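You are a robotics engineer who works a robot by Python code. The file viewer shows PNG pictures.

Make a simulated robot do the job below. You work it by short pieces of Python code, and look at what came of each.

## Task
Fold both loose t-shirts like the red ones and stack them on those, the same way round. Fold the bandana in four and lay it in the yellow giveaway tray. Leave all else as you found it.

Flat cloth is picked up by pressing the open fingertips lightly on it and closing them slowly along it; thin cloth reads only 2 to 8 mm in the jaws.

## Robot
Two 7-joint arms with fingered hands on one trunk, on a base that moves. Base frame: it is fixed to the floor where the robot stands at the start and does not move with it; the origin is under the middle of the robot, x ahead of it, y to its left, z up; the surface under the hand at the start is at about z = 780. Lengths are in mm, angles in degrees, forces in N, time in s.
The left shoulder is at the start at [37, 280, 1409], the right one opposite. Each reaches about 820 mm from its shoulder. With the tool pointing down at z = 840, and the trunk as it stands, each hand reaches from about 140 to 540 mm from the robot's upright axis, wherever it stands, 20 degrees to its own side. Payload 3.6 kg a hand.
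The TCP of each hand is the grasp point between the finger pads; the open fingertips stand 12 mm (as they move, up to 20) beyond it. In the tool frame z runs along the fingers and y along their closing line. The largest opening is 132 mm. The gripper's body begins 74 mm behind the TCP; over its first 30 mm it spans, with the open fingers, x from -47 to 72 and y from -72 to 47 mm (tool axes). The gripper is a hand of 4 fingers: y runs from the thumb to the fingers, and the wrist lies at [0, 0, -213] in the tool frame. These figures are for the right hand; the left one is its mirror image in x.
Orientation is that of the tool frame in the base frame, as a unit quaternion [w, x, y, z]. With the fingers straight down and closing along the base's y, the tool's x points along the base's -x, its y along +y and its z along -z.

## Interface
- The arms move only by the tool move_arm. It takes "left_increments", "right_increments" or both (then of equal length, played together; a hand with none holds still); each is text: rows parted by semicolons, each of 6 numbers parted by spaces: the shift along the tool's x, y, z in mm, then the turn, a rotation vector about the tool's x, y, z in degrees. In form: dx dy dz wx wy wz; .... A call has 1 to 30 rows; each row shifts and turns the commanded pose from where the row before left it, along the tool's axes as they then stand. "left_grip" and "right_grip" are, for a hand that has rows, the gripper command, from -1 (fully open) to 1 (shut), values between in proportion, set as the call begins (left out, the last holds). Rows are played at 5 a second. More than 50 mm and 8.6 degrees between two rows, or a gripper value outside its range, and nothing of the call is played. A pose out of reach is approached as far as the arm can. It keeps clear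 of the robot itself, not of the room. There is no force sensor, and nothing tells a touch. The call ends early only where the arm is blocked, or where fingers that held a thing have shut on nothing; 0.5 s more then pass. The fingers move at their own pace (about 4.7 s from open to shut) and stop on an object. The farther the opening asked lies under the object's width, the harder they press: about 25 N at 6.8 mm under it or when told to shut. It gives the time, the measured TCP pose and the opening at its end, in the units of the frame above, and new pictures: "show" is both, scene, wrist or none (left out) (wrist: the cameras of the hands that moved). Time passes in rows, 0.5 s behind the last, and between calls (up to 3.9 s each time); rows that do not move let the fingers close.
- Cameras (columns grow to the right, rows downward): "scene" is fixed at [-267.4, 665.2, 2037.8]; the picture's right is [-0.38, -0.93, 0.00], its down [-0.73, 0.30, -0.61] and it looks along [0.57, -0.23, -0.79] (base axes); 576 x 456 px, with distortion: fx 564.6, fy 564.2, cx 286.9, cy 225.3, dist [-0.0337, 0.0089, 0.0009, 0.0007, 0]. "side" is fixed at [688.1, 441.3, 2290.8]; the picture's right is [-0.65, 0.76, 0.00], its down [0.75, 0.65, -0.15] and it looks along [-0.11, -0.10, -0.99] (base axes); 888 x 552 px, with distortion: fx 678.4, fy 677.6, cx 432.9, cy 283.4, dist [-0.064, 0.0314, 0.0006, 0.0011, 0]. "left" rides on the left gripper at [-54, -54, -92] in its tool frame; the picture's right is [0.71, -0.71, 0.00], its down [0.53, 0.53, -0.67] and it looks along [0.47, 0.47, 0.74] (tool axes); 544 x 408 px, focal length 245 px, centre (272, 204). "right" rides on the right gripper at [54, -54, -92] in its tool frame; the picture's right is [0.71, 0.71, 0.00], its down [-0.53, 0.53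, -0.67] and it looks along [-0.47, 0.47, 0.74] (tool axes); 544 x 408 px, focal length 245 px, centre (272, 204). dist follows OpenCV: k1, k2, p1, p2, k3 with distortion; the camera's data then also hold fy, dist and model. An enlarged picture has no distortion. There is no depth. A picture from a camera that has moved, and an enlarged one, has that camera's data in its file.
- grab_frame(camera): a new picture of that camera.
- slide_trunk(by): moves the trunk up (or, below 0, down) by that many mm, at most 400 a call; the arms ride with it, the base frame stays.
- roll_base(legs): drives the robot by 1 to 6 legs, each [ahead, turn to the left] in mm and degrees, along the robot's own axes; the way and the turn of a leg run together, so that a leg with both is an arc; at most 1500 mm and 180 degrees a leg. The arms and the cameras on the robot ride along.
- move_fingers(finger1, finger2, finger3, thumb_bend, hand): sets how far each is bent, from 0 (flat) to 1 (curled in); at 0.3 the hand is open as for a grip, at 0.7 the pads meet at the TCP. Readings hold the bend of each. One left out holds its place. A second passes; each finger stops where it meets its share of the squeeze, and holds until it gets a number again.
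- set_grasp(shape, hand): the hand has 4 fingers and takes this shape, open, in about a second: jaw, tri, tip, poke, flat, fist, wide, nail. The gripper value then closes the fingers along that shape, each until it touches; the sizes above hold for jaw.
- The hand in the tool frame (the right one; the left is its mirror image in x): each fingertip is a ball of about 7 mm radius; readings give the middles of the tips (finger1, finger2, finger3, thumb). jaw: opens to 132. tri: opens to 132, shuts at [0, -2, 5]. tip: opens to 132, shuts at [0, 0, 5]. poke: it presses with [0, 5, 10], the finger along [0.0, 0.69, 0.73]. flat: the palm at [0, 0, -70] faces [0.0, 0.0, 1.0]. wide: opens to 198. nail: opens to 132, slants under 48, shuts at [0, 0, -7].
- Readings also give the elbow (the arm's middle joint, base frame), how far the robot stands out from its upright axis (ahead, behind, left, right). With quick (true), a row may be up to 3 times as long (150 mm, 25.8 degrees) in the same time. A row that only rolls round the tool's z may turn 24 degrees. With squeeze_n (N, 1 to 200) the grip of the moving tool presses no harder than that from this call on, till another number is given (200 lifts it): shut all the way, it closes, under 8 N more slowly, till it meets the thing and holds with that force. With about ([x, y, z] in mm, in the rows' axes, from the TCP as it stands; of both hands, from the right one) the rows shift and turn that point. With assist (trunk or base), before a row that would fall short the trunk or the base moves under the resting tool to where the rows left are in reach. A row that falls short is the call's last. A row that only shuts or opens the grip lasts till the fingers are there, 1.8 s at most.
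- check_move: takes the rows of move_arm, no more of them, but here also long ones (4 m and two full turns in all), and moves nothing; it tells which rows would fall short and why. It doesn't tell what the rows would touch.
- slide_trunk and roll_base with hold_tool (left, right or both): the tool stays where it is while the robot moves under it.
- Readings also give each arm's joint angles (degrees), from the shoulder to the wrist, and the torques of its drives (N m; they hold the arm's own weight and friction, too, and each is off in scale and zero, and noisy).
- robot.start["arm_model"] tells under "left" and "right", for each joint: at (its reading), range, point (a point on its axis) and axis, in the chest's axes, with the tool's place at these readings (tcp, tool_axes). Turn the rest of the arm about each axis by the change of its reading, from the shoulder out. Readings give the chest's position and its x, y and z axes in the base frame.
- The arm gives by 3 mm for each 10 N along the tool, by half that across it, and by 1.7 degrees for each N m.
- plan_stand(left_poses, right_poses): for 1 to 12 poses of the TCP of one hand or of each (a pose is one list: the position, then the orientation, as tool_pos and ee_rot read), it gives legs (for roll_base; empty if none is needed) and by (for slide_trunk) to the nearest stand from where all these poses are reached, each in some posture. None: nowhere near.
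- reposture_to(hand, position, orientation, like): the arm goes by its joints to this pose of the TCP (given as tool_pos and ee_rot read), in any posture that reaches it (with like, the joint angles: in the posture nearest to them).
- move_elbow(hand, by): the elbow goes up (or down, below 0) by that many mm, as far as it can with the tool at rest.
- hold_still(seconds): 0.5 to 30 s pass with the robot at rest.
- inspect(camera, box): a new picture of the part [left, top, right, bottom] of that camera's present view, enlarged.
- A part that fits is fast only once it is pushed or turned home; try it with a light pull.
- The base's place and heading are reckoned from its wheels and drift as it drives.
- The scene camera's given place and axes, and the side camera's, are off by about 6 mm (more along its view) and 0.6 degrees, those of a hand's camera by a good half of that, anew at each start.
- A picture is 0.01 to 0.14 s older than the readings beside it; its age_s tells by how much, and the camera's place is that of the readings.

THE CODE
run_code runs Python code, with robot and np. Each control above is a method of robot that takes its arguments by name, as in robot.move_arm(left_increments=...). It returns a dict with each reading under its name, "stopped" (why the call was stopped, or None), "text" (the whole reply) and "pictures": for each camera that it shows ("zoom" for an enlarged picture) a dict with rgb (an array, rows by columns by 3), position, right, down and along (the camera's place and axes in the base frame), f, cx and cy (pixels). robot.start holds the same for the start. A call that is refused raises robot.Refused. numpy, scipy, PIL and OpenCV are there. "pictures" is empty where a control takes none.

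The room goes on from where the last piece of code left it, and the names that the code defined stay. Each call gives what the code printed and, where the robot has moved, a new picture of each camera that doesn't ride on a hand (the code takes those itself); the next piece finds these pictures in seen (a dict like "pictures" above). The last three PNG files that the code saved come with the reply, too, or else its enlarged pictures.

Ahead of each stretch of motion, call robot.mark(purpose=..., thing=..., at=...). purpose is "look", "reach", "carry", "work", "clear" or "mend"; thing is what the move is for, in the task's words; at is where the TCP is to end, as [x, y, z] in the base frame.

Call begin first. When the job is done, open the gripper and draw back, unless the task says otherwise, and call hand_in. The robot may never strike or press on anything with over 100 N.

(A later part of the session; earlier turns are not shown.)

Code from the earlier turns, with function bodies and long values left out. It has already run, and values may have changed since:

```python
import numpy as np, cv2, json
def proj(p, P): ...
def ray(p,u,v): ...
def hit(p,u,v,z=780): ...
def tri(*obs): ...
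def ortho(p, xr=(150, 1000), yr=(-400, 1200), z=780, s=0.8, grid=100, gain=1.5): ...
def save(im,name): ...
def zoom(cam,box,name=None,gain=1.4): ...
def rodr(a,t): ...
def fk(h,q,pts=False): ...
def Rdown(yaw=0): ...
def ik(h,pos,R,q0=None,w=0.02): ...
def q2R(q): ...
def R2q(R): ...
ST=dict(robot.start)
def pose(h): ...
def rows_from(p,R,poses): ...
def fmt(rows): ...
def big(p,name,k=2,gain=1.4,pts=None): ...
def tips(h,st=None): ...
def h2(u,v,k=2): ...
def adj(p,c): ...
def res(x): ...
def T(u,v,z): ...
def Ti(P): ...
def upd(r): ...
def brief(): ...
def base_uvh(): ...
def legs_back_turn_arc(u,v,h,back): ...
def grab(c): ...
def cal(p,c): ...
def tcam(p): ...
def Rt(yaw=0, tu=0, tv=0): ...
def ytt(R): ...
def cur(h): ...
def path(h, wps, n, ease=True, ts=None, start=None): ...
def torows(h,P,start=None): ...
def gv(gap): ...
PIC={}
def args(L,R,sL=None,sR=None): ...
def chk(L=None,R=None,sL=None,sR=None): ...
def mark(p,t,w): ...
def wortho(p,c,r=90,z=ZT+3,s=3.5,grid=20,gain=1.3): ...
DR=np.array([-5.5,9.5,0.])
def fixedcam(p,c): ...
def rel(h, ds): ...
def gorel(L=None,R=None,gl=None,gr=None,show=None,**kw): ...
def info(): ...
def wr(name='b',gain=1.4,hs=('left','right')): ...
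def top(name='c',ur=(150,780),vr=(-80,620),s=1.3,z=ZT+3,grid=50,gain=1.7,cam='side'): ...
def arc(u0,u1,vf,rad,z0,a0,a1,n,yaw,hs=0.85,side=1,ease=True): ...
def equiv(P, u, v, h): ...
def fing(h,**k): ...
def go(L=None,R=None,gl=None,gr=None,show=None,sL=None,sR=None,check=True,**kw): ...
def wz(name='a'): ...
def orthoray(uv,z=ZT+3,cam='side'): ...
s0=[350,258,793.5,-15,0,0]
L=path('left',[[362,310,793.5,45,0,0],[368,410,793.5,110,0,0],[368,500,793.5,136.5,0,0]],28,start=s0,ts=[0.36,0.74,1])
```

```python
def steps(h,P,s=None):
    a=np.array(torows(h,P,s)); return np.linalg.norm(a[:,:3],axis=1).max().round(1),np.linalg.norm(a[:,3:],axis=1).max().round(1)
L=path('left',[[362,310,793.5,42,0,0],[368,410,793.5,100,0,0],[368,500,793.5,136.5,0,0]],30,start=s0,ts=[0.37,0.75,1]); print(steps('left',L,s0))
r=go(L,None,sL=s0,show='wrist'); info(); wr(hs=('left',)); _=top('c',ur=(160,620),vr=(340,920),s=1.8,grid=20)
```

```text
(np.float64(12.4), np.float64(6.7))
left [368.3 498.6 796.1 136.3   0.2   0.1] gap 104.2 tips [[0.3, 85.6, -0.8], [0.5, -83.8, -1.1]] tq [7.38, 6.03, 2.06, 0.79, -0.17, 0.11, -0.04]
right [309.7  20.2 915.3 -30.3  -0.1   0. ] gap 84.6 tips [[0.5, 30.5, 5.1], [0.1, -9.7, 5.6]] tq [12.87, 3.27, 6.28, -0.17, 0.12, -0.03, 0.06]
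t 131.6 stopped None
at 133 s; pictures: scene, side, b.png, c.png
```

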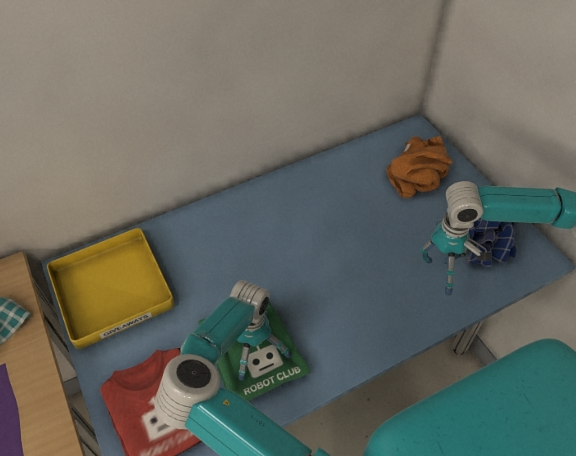

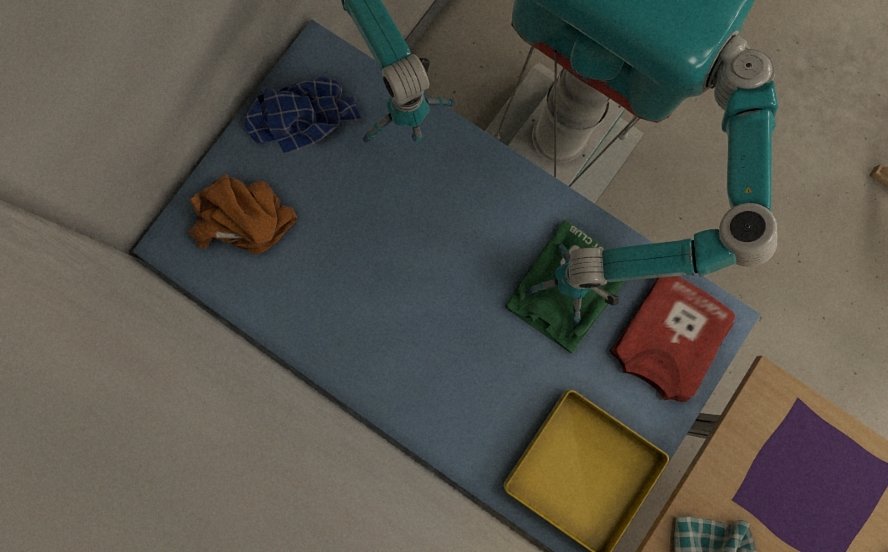

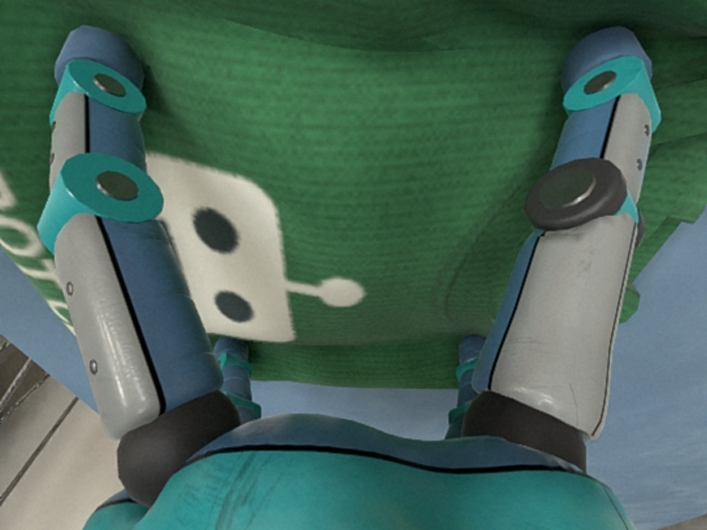

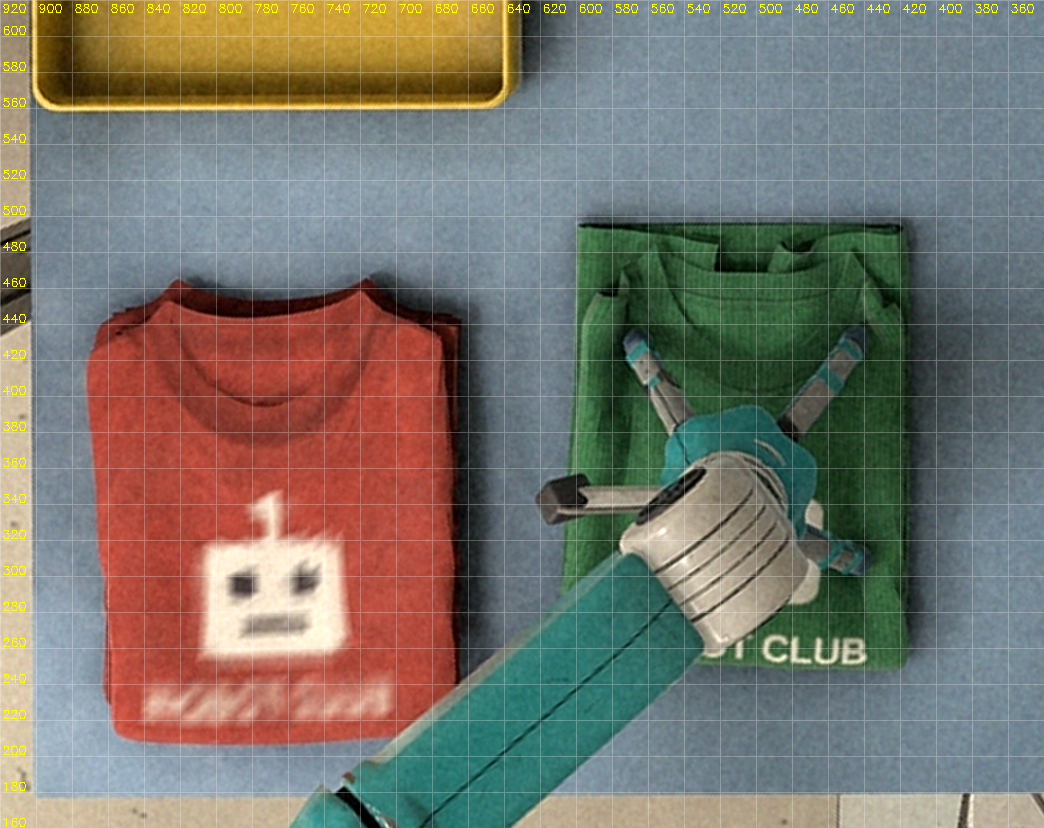

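```python
def sim_legs(legs,s=None):
    u,v,h=base_uvh() if s is None else s
    for L_,a in legs:
        ar=np.radians(a); c=L_*(np.sin(ar/2)/(ar/2) if abs(ar)>1e-6 else 1); d=np.radians(h+a/2)
        u+=c*np.cos(d); v+=c*np.sin(d); h+=a
    return np.array([u,v,h])
legs=[[0,95],[150,0],[160,-73]]; fin=sim_legs(legs); print(fin)
eL=equiv([[278,592,900,110,0,0]],*fin)[0]; eR=equiv([[278,440,900,-70,0,0]],*fin)[0]; print(eL,eR)
L=path('left',[[368,498,835,136,0,0],[330,400,895,120,0,0],eL],16,ts=[0.22,0.55,1]); R=path('right',[eR],16)
mark('clear','green t-shirt',L[-1])
r=go(L,R); 
mark('reach','green t-shirt',[278,592,900])
r=upd(robot.roll_base(legs=legs)); brief(); print({k:r[k] for k in r if k not in robot.start})
PIC['left']=grab('left'); PIC['right']=grab('right'); wr(); _=top('c',ur=(160,620),vr=(340,920),s=1.8,grid=20)
```

```text
[-74.09 532.42  21.91]
[209.28 179.05 900.    88.     0.     0.  ] [152.34  38.12 900.   -92.     0.     0.  ]
left uvz [278.1 588.7 898.1] zaxis [-0.01  0.   -1.  ] yaw 109.3 gap 103.8 q [112.6, 16.3, -87.8, 92.3, -72.1, 74.1, 93.3] elbow [ 175.  849. 1184.]
right uvz [274.9 434.8 899.5] zaxis [ 0. -0. -1.] yaw -70.8 gap 84.6 q [79.0, 68.9, -62.9, 143.0, 96.8, -89.4, 93.0] elbow [ 357.  158. 1114.]
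t 145.8 base uv [-72.7 531.4] h 21.0 chest [ -62.  537. 1072.] bow 3.7 stopped None
{}
at 146 s; pictures: scene, side, b.png, c.png
```

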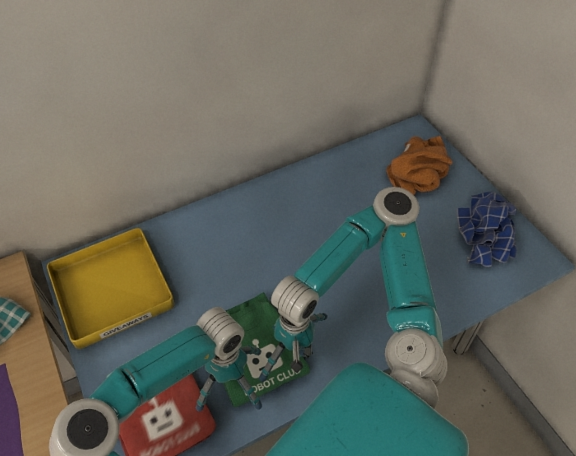

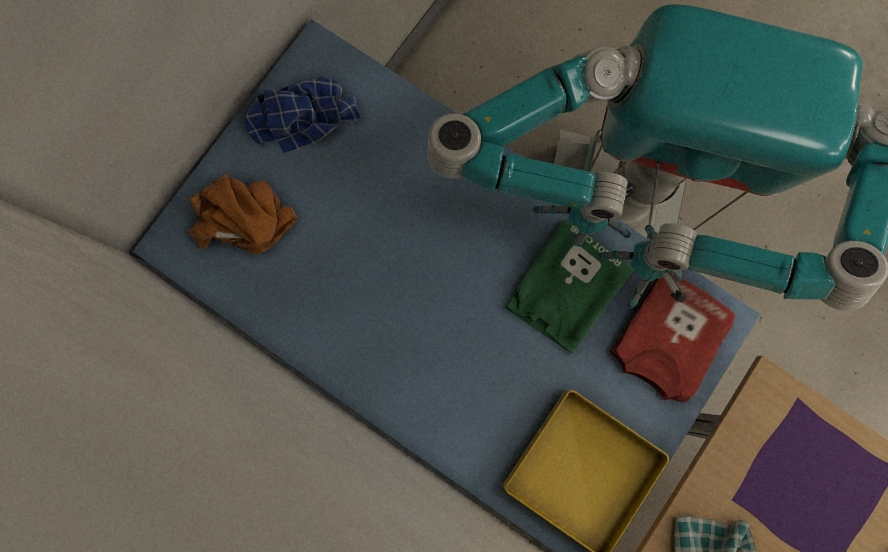

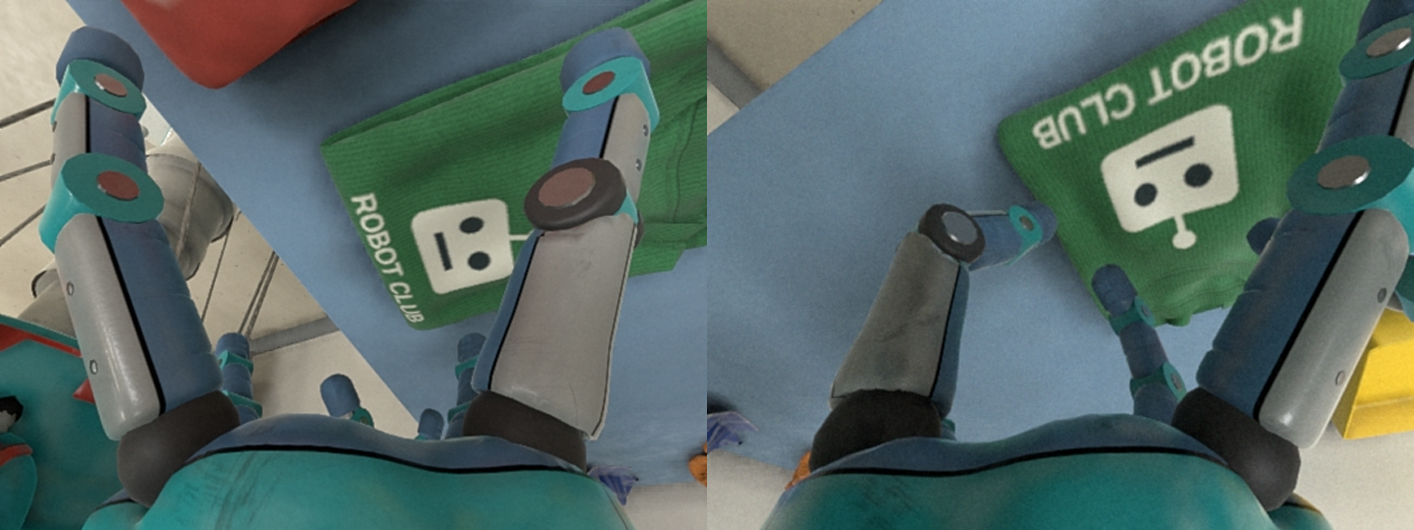

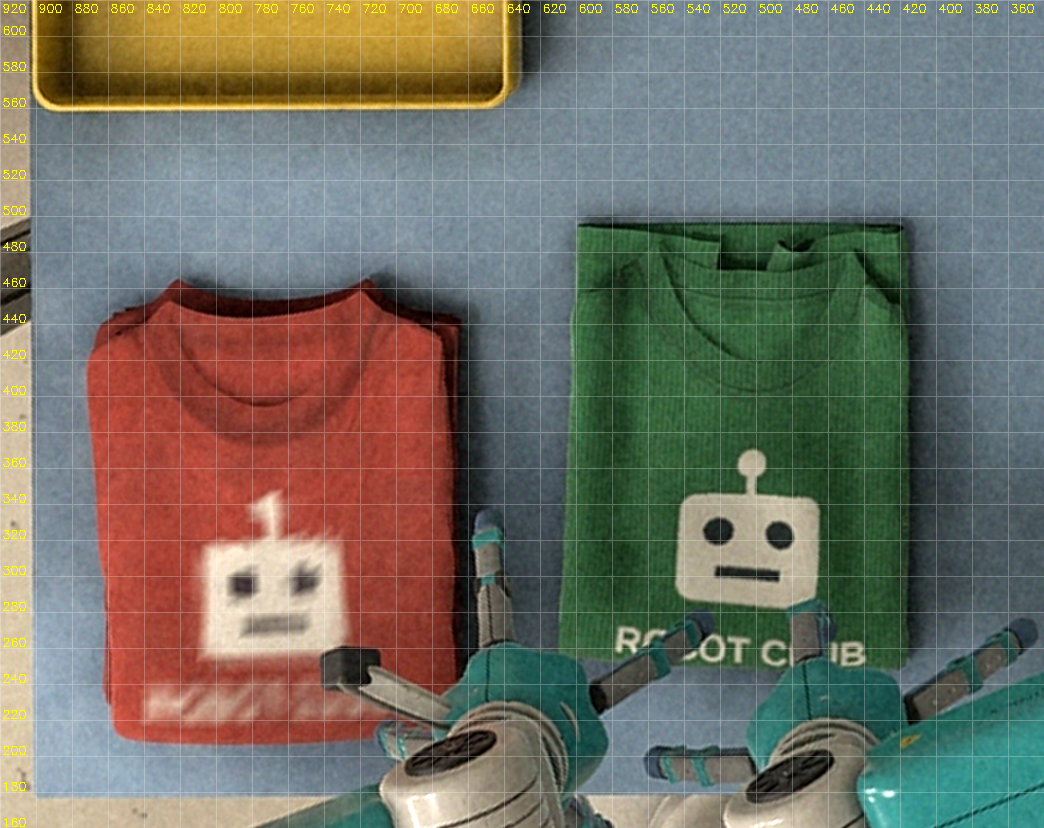

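```python
save(np.hstack([wortho(PIC['left'],(300,580),r=130,z=795,s=2.4),wortho(PIC['right'],(300,480),r=130,z=795,s=2.4)]),'a')
pL=tcam(PIC['left']); pR=tcam(PIC['right'])
for n,a,b,c in [('eyeL',(469,225),(1197-707,176),(325,521)),('eyeR',(479,260),(1145-707,194),(323,487))]:
    X,e=tri((pL,*h2(*a,1.3)),(pR,*h2(*b,1.3))); o=orthoray(c); print(n,X,e,'side at that height',hit(*o,X[2]-2))
mark('reach','green t-shirt',[278,592,900])
fing('left',finger1=1.0,finger3=0.0); fing('right',finger2=0.69,thumb_bend=0.54)
print(ST['left_fingertips'],ST['left_bend'])
PIC['left']=grab('left'); wr(hs=('left',))
```

```text
eyeL [327.9  506.27 802.15] [0.19655823511493875, 0.19655823511486434] side at that height [329.56 519.48 800.15]
eyeR [326.67 472.28 803.37] [1.5101879540259253, 1.5101879540259393] side at that height [327.91 485.8  801.37]
left [0.52, 0.18, 0.0, 0.09] [[-34.6, 0.3, 9.3], [-0.2, 83.9, -1.0], [99.1, 0.1, -12.6], [0.5, -84.7, 0.3]]
right [0.02, 0.69, 0.01, 0.54] [[98.0, 0.4, -10.8], [-0.1, 8.8, 6.1], [-98.3, -0.5, -10.5], [0.6, -33.2, 5.2]]
[[16.0, 0.4, -20.2], [-0.2, 83.9, -1.0], [99.1, 0.1, -12.6], [0.5, -84.7, 0.3]] [0.89, 0.18, 0.0, 0.3]
at 148 s; pictures: scene, side, a.png, b.png
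```

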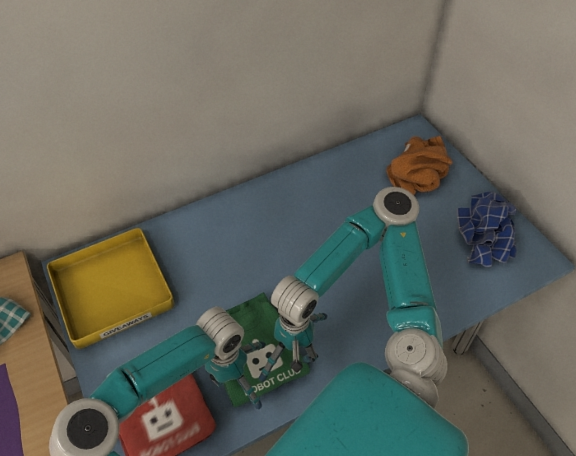

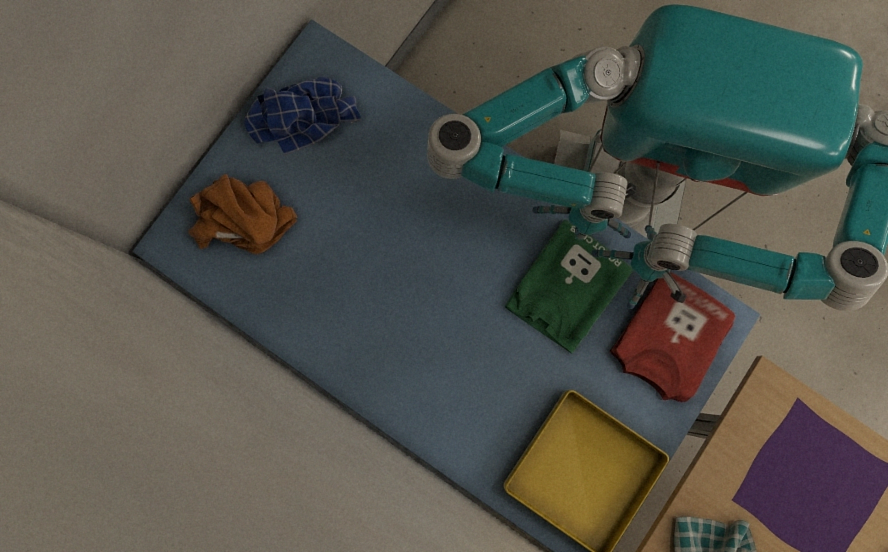

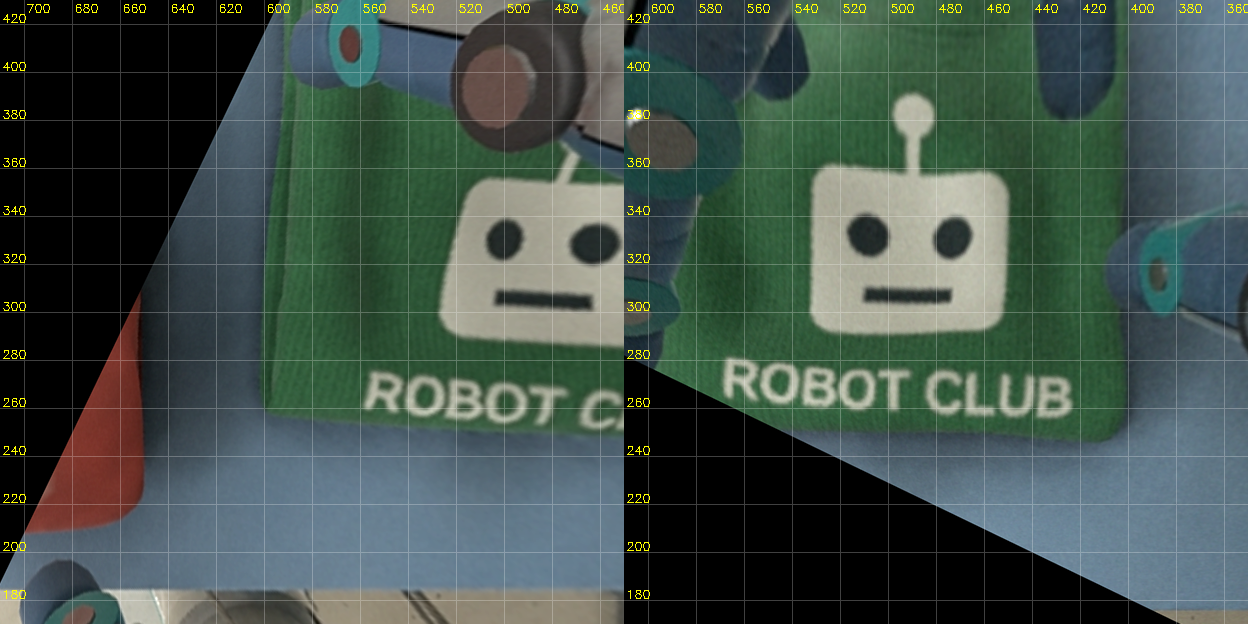

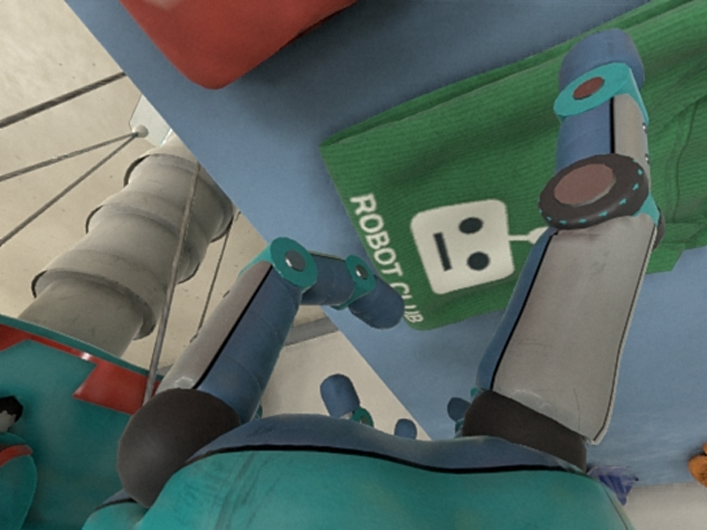

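```python
DR[:2]=[-2.5,0.6]
fing('left',finger2=0.54,thumb_bend=0.69)
L=path('left',[[280,581,835,110,8,0],[280,581,797.5,110,10,0]],11); R=path('right',[[271,425,832,-70,8,0],[271,425,794,-70,10,0]],11)
print(chk(L,R))
r=robot.hold_still(seconds=0.5); upd(r); print(ST['left_fingertips'],ST['left_bend'])
```

```text
left [1.0, 0.46, 0.0, 0.69] [[16.8, -0.5, -37.8], [0.1, 44.5, 9.6], [99.1, 0.1, -12.6], [-1.0, -9.5, 6.6]]
right hand would fall short: row 3, 4, 5, 6, 7, 8, 9 (row 3: joint 4, 6 at its end (1 is at the shoulder); short by 10.0 mm and 2.0 degrees; the last pose is in reach with the trunk moved by 50.0 mm; with assist the robot looks for a place from which the rows are in reach)
False
[[16.8, -0.5, -37.8], [-0.4, 38.3, 7.1], [99.1, 0.1, -12.6], [-1.3, -9.4, 5.1]] [1.0, 0.51, 0.0, 0.69]
at 150 s; pictures: scene, side
```

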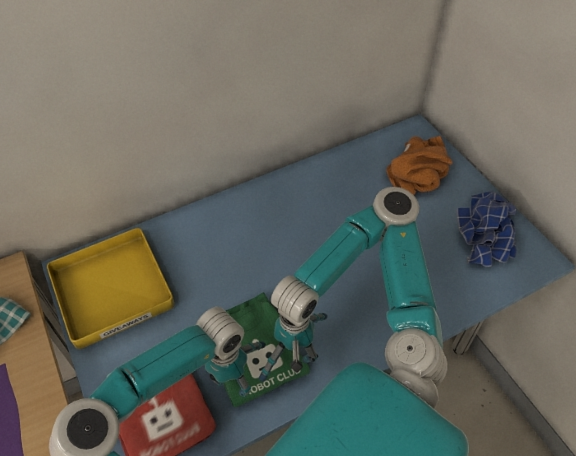

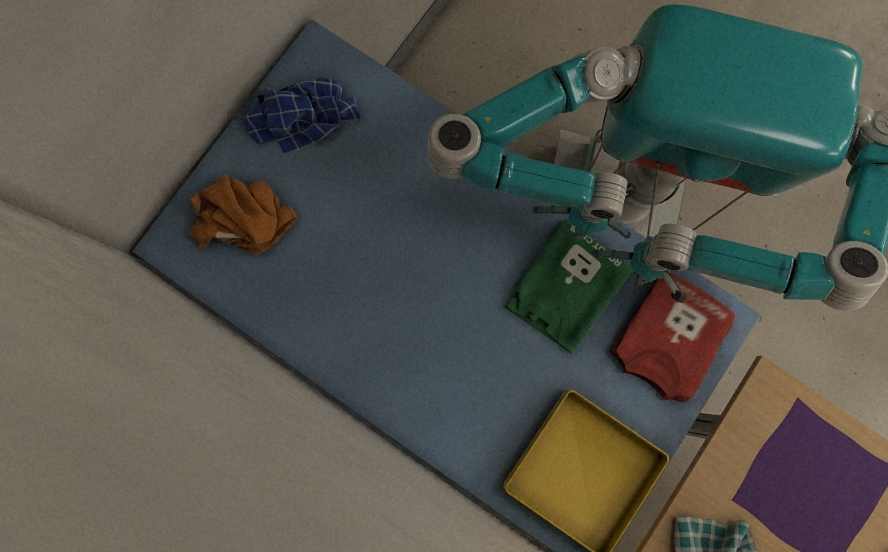

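```python
mark('reach','green t-shirt',[280,581,800])
r=upd(robot.slide_trunk(by=70,hold_tool='both')); brief(); print(ST['left_fingertips'],ST['left_bend'])
L=path('left',[[280,581,835,110,8,0],[280,581,797.5,110,10,0]],11); R=path('right',[[271,425,832,-70,8,0],[271,425,794,-70,10,0]],11)
r=go(L,R,show='wrist'); info(); wr()
```

```text
left uvz [278.5 588.9 897.3] zaxis [-0.01  0.   -1.  ] yaw 109.4 gap 29.0 q [105.4, 12.0, -93.7, 90.0, -77.5, 68.2, 93.4] elbow [ 178.  840. 1214.]
right uvz [275.5 435.1 899. ] zaxis [ 0. -0. -1.] yaw -70.8 gap 89.6 q [69.6, 64.9, -70.9, 141.0, 82.2, -85.7, 92.1] elbow [ 353.  157. 1140.]
t 152.0 base uv [-72.6 531.5] h 21.0 chest [ -68.  535. 1139.] bow 1.9 stopped None
[[16.8, -0.5, -37.8], [0.8, 33.3, 5.3], [99.1, 0.1, -12.6], [0.5, -3.8, 2.0]] [1.0, 0.54, 0.0, 0.7]
left [279.6 580.5 800.  109.9   9.9  -0.1] gap 29.8 tips [[0.8, 33.3, 5.3], [-0.3, -4.5, 3.1]] tq [6.3, 4.78, 2.5, 0.32, -0.01, -0.11, -0.16]
right [271.3 425.5 797.1 -69.8  10.1  -0.1] gap 89.6 tips [[-0.1, 7.4, 5.0], [0.6, -33.2, 5.2]] tq [7.23, 3.24, 2.41, 2.65, 0.63, 0.15, 0.08]
t 154.7 stopped None
at 155 s; pictures: scene, side, b.png
```

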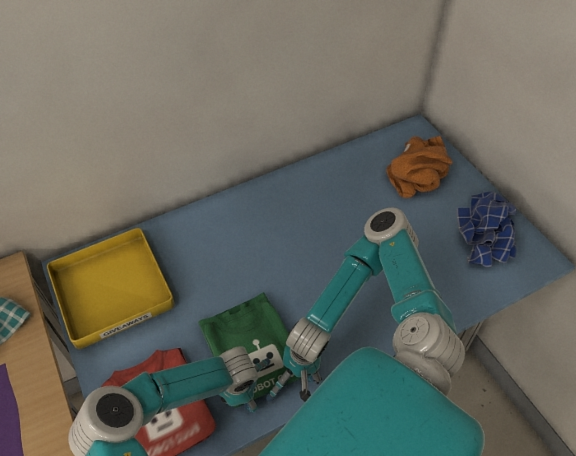

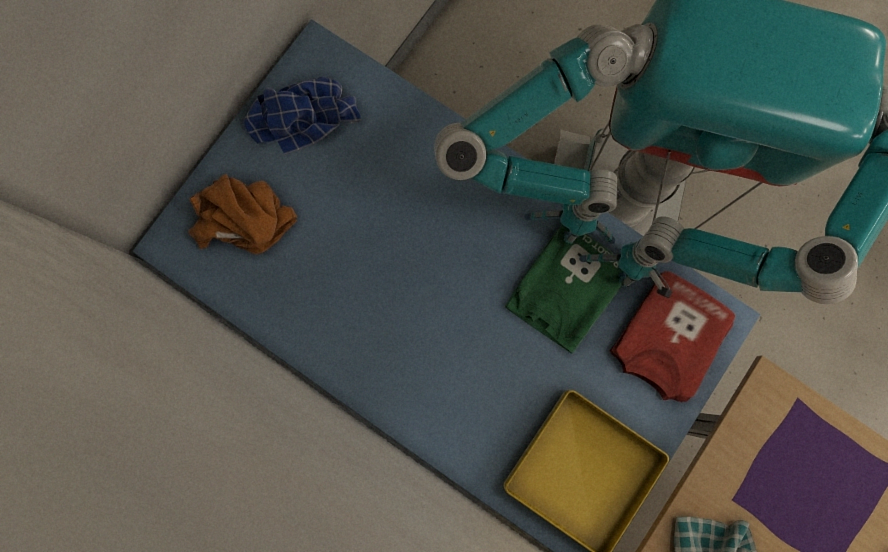

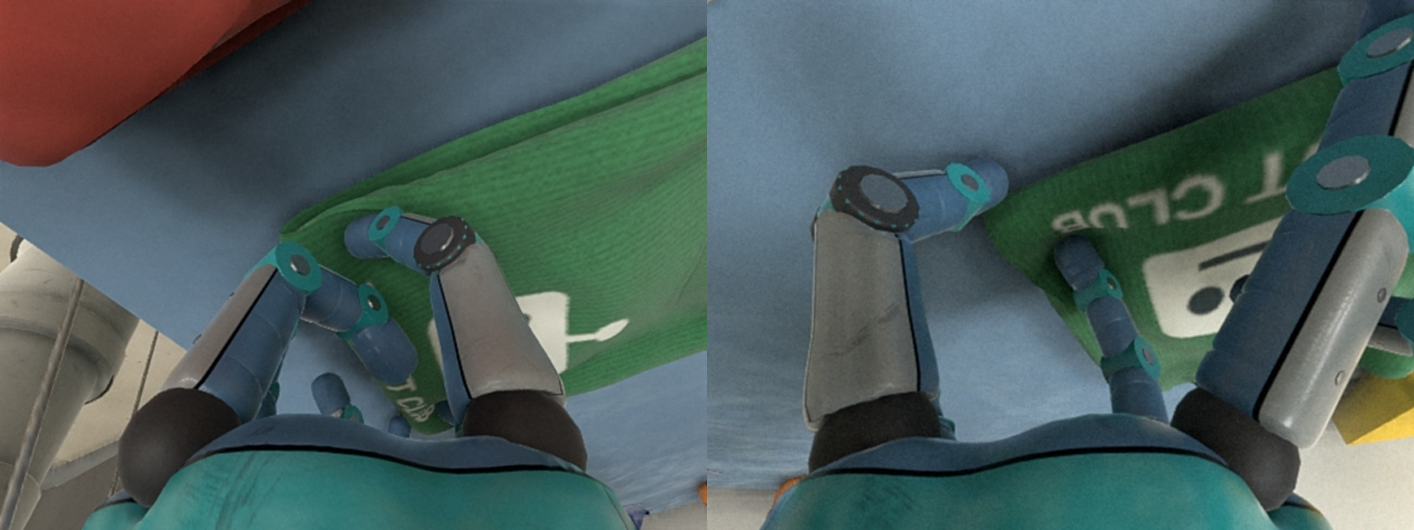

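```python
mark('carry','green t-shirt',[280,581,800])
fing('left',finger2=0.75,thumb_bend=0.73); fing('right',finger2=0.73,thumb_bend=0.75)
upd(robot.hold_still(seconds=0.5))
info(); wz(); zc=zoom('scene',[180,280,340,430],'c',1.7)
```

```text
left [1.0, 0.62, 0.0, 0.74] [[16.8, -0.5, -37.8], [0.8, 18.0, 8.1], [99.1, 0.1, -12.6], [-0.5, -1.2, 1.2]]
right [0.02, 0.68, 0.01, 0.7] [[98.0, 0.4, -10.8], [-0.3, 10.5, 5.0], [-98.3, -0.5, -10.5], [0.6, -6.4, 5.7]]
left [278.5 579.3 800.6 110.    9.7  -0.1] gap 28.3 tips [[0.0, 15.4, 8.1], [-0.9, -2.2, 0.6]] tq [6.95, 6.4, 1.71, 0.14, -0.33, 0.05, -0.1]
right [270.2 425.1 796.3 -69.6   9.9  -0.1] gap 84.6 tips [[-0.3, 10.5, 5.0], [0.6, -6.4, 5.7]] tq [8.35, 3.39, 3.14, 1.94, -0.08, -0.1, 0.04]
t 157.8 stopped None
at 158 s; pictures: scene, side, a.png, c.png
```

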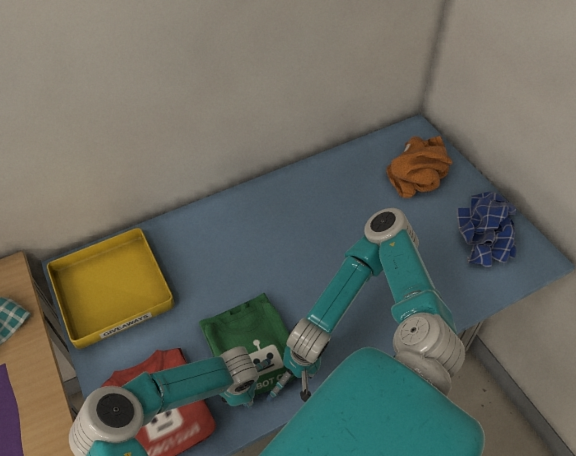

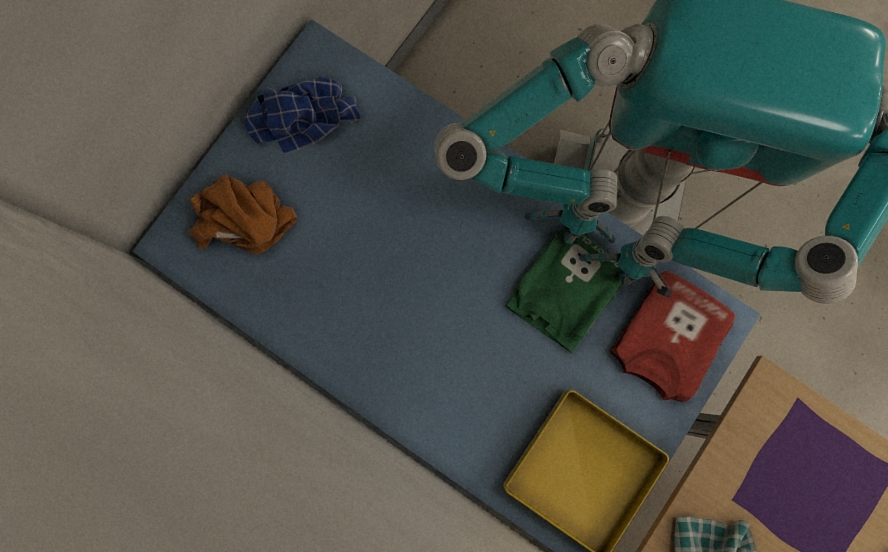

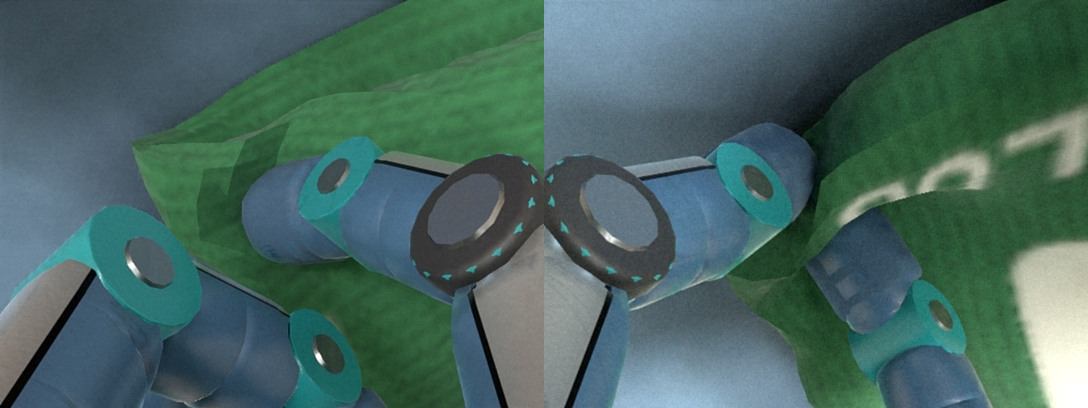

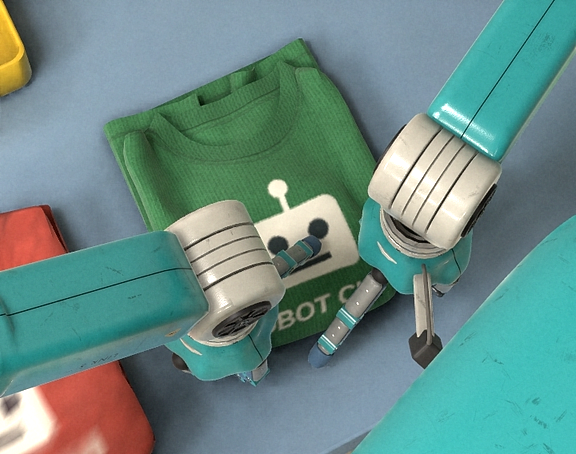

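```python
def both(wps,n,dL,dR,yl,yr,ts=None,sL=None,sR=None):
    # wps: [u,v,z,tu] of the midpoint; dL, dR: offsets of the hands
    L=path('left',[[w[0]+dL[0],w[1]+dL[1],w[2]+dL[2],yl,w[3],0] for w in wps],n,ts=ts,start=sL)
    R=path('right',[[w[0]+dR[0],w[1]+dR[1],w[2]+dR[2],yr,w[3],0] for w in wps],n,ts=ts,start=sR)
    return L,R
L,R=both([[288,502,865,8],[342,502,945,5],[420,505,1005,2],[445,520,1058,0]],15,(4,77,2),(-4,-77,-2),110,-70)
mark('carry','green t-shirt',L[-1])
r=go(L,R,show='wrist'); info(); wr(); zc=zoom('scene',[150,190,330,380],'c',1.7)
```

```text
left hand would fall short: row 10, 11, 12, 13 (row 10: the arm would meet the robot's body; short by 17.0 mm and 1.0 degrees; no clear posture reaches the last pose from here; it does with the base 100.0 mm ahead and 0.0 to the left and the trunk moved by 150.0; it does with the tool turned by [13.0, -27.0, 0.0] degrees about the base axes; with assist the robot looks for a place from which the rows are in reach)
Traceback (most recent call last):
  File "code57", line 9, in <module>
    r=go(L,R,show='wrist'); info(); wr(); zc=zoom('scene',[150,190,330,380],'c',1.7)
  File "code30", line 4, in go
    if check and not chk(L,R,sL,sR): raise RuntimeError('out of reach')
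                                     ^^^^^^^^^^^^^^^^^^^^^^^^^^^^^^^^^^
RuntimeError: out of reach
at 158 s; pictures: scene, side
```

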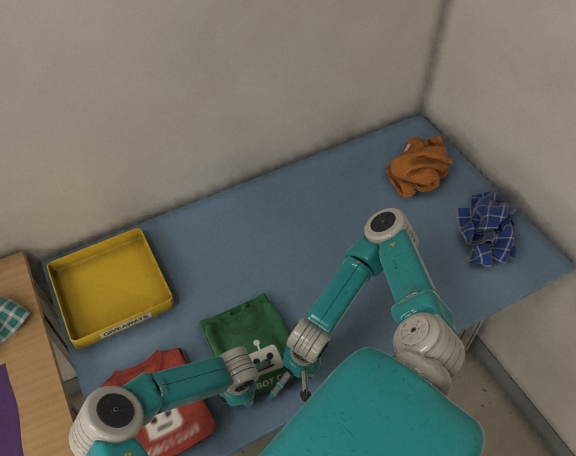

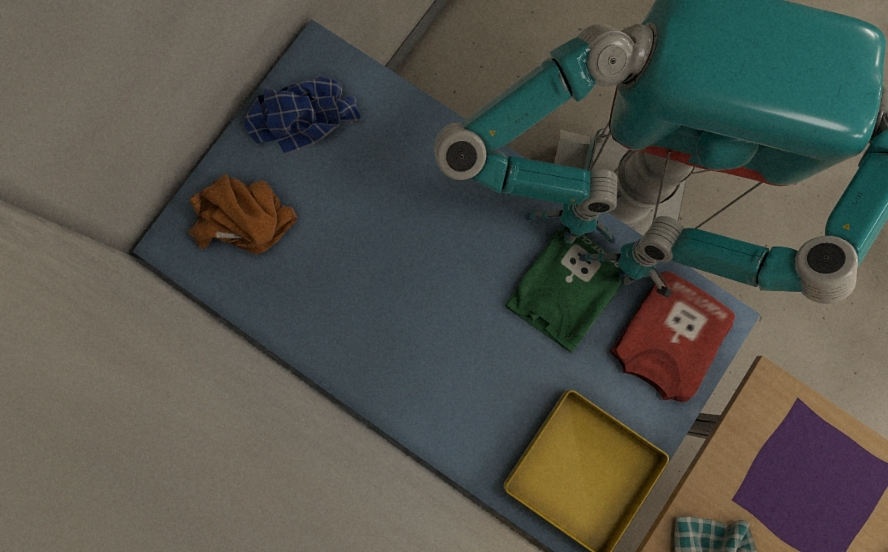

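```python
L,R=both([[286,502,865,8],[318,504,945,5],[340,508,1010,2],[350,525,1058,0]],14,(4,77,2),(-4,-77,-2),110,-70)
mark('carry','green t-shirt',L[-1])
r=go(L,R,show='wrist'); info(); wr(); zc=zoom('scene',[150,220,330,410],'c',1.7)
```

```text
left [ 354.5  603.1 1058.3  109.7    0.4    0.4] gap 28.3 tips [[0.1, 15.3, 8.4], [-0.9, -2.2, 0.6]] tq [9.27, 8.82, 3.43, -0.96, 0.06, -0.08, -0.15]
right [ 347.   446.5 1054.4  -70.1    0.2    0.3] gap 84.3 tips [[0.8, 12.4, 6.2], [-0.1, -1.6, 5.0]] tq [10.78, 2.28, 5.45, -1.31, 0.05, -0.05, 0.09]
t 161.6 stopped None
at 163 s; pictures: scene, side, b.png, c.png
```

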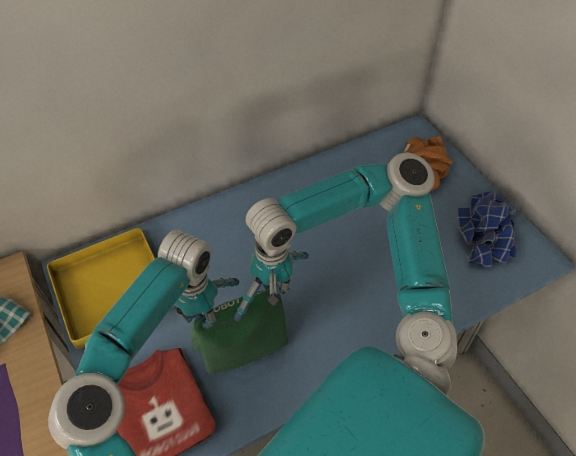

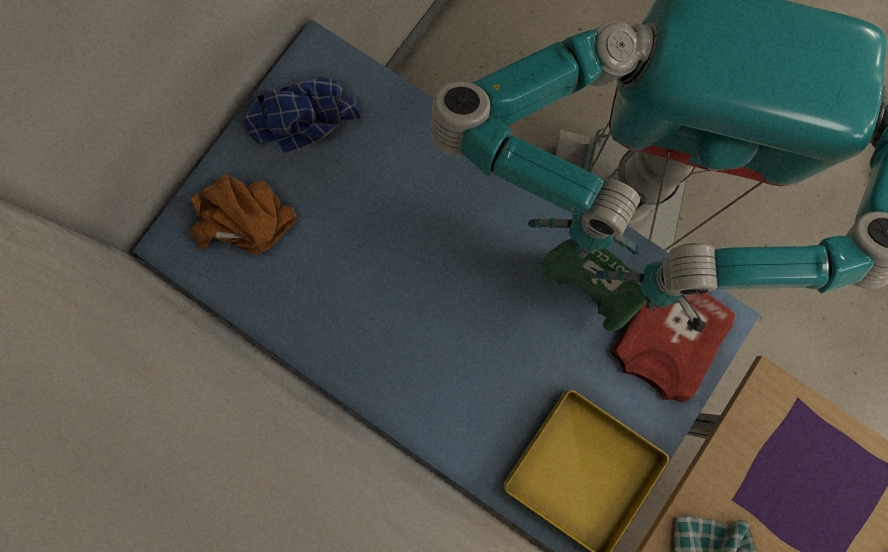

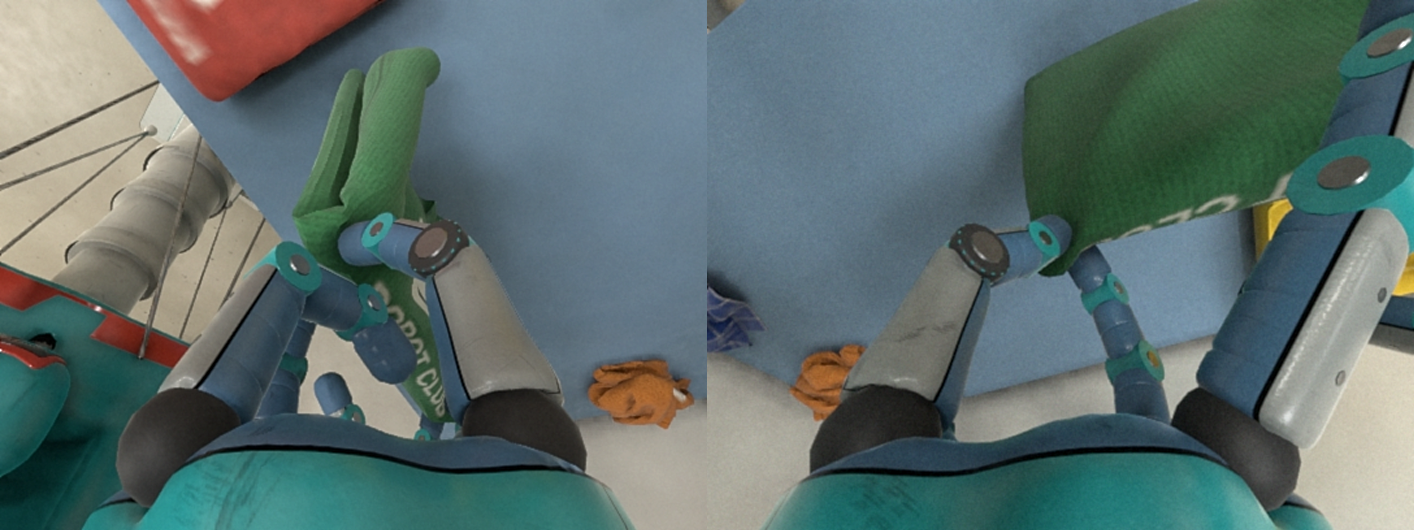

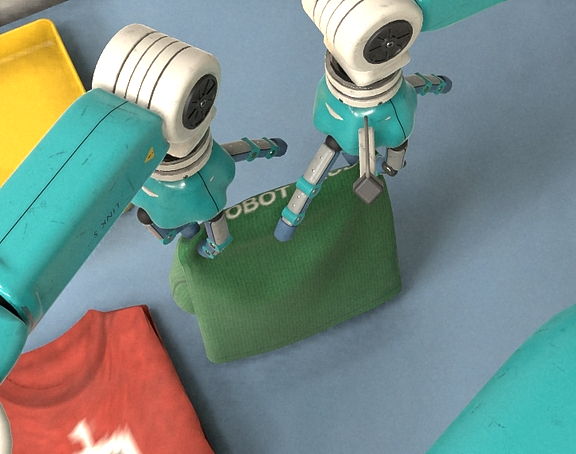

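```python
zcT=fixedcam(zc,'scene')
print(tri((zcT,213,363),(tcam(PIC['left']),*h2(354,70,1.3))), tri((zcT,402,288),(tcam(PIC['right']),*h2(1027-707,80,1.3))))
L,R=both([[400,680,1066,2],[435,749,1062,4]],14,(1.5,77,2),(-1.5,-77,-2),112,-68)
L2,R2=both([[435,749,1030,4],[400,749,1010,4],[310,749,950,6],[258,749,875,9],[239,749,833,10]],16,(1.5,77,2),(-1.5,-77,-2),112,-68,sL=L[-1],sR=R[-1])
print(chk(np.r_[L,L2],np.r_[R,R2]))
```

```text
(array([360.48, 615.73, 785.21]), [1.3052588749774905, 1.305258874977212]) (array([323.94, 426.49, 835.22]), [0.5281970347798255, 0.5281970347797738])
True
at 163 s; pictures: scene, side
```

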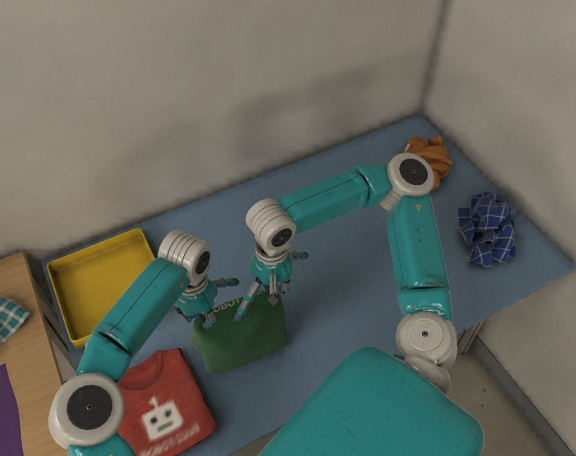

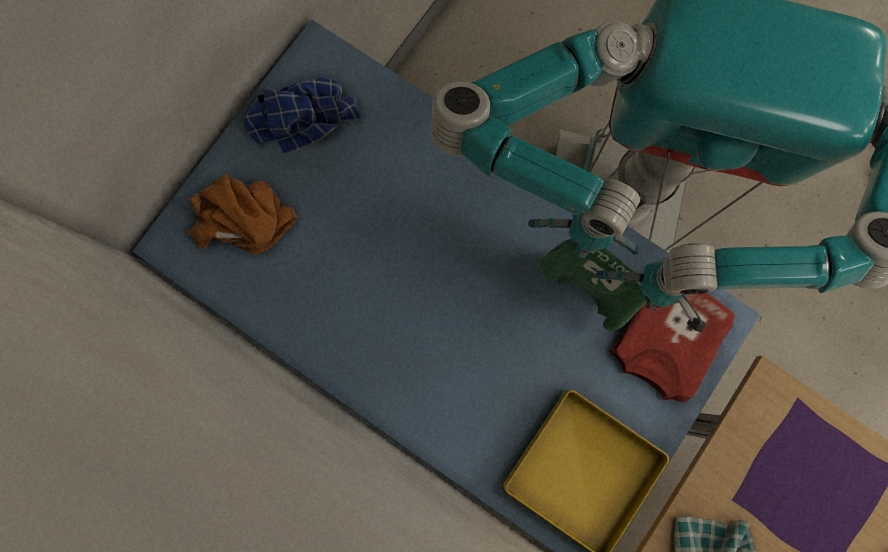

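```python
for z in (790,820,835): print(z,hit(zcT,213,363,z),hit(zcT,402,288,z),hit(zcT,178,308,z))
zz=zoom('side',[520,200,700,350],'a',2.0); zzT=fixedcam(zz,'side')
a=zoom('left',[200,20,360,200]); save(np.clip(a['rgb']*1.6,0,255).astype(np.uint8),'b'); aT=tcam(a)
```

```text
790 [357.98 617.28 790.  ] [343.87 416.1  790.  ] [428.44 626.38 790.  ]
820 [344.38 618.99 820.  ] [330.61 422.65 820.  ] [413.14 627.87 820.  ]
835 [337.58 619.84 835.  ] [323.98 425.92 835.  ] [405.49 628.62 835.  ]
at 163 s; pictures: a.png, b.png
```

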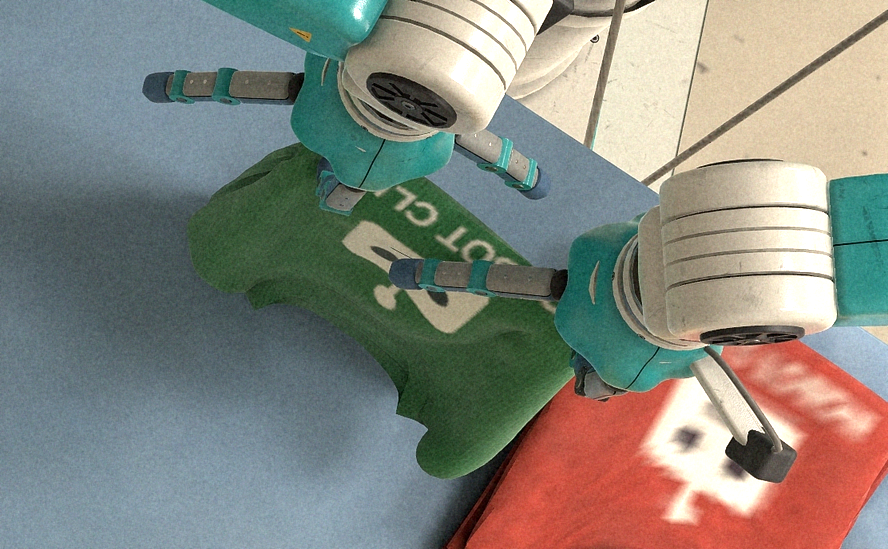

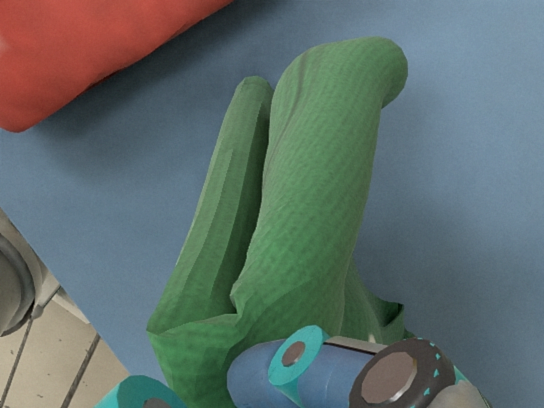

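```python
dL,dR=(1.5,77,2),(-1.5,-77,-2)
L,R=both([[420,660,1072,6],[478,745,1068,14]],15,dL,dR,112,-68)
L2,R2=both([[474,749,1048,14],[425,749,1020,12],[350,749,966,10]],10,dL,dR,112,-68,sL=L[-1],sR=R[-1])
print(chk(np.r_[L,L2],np.r_[R,R2]))
mark('carry','green t-shirt',L[-1])
r=go(L,R,show='wrist'); info(); wr(); zc=zoom('scene',[50,220,250,440],'c',1.5); zcT=fixedcam(zc,'scene')
```

```text
True
left [ 478.1  822.8 1068.2  112.3   13.8   -0.1] gap 28.5 tips [[0.1, 15.3, 8.4], [-0.9, -2.2, 0.6]] tq [11.46, 7.55, 3.07, 0.0, 0.0, -0.27, -0.03]
right [ 477.4  667.4 1064.7  -68.1   14.1   -0.2] gap 84.2 tips [[0.3, 13.3, 6.6], [0.1, -2.4, 4.2]] tq [15.97, 3.98, 5.7, 0.12, -0.16, 0.06, 0.06]
t 166.5 stopped None
at 168 s; pictures: scene, side, b.png, c.png
```

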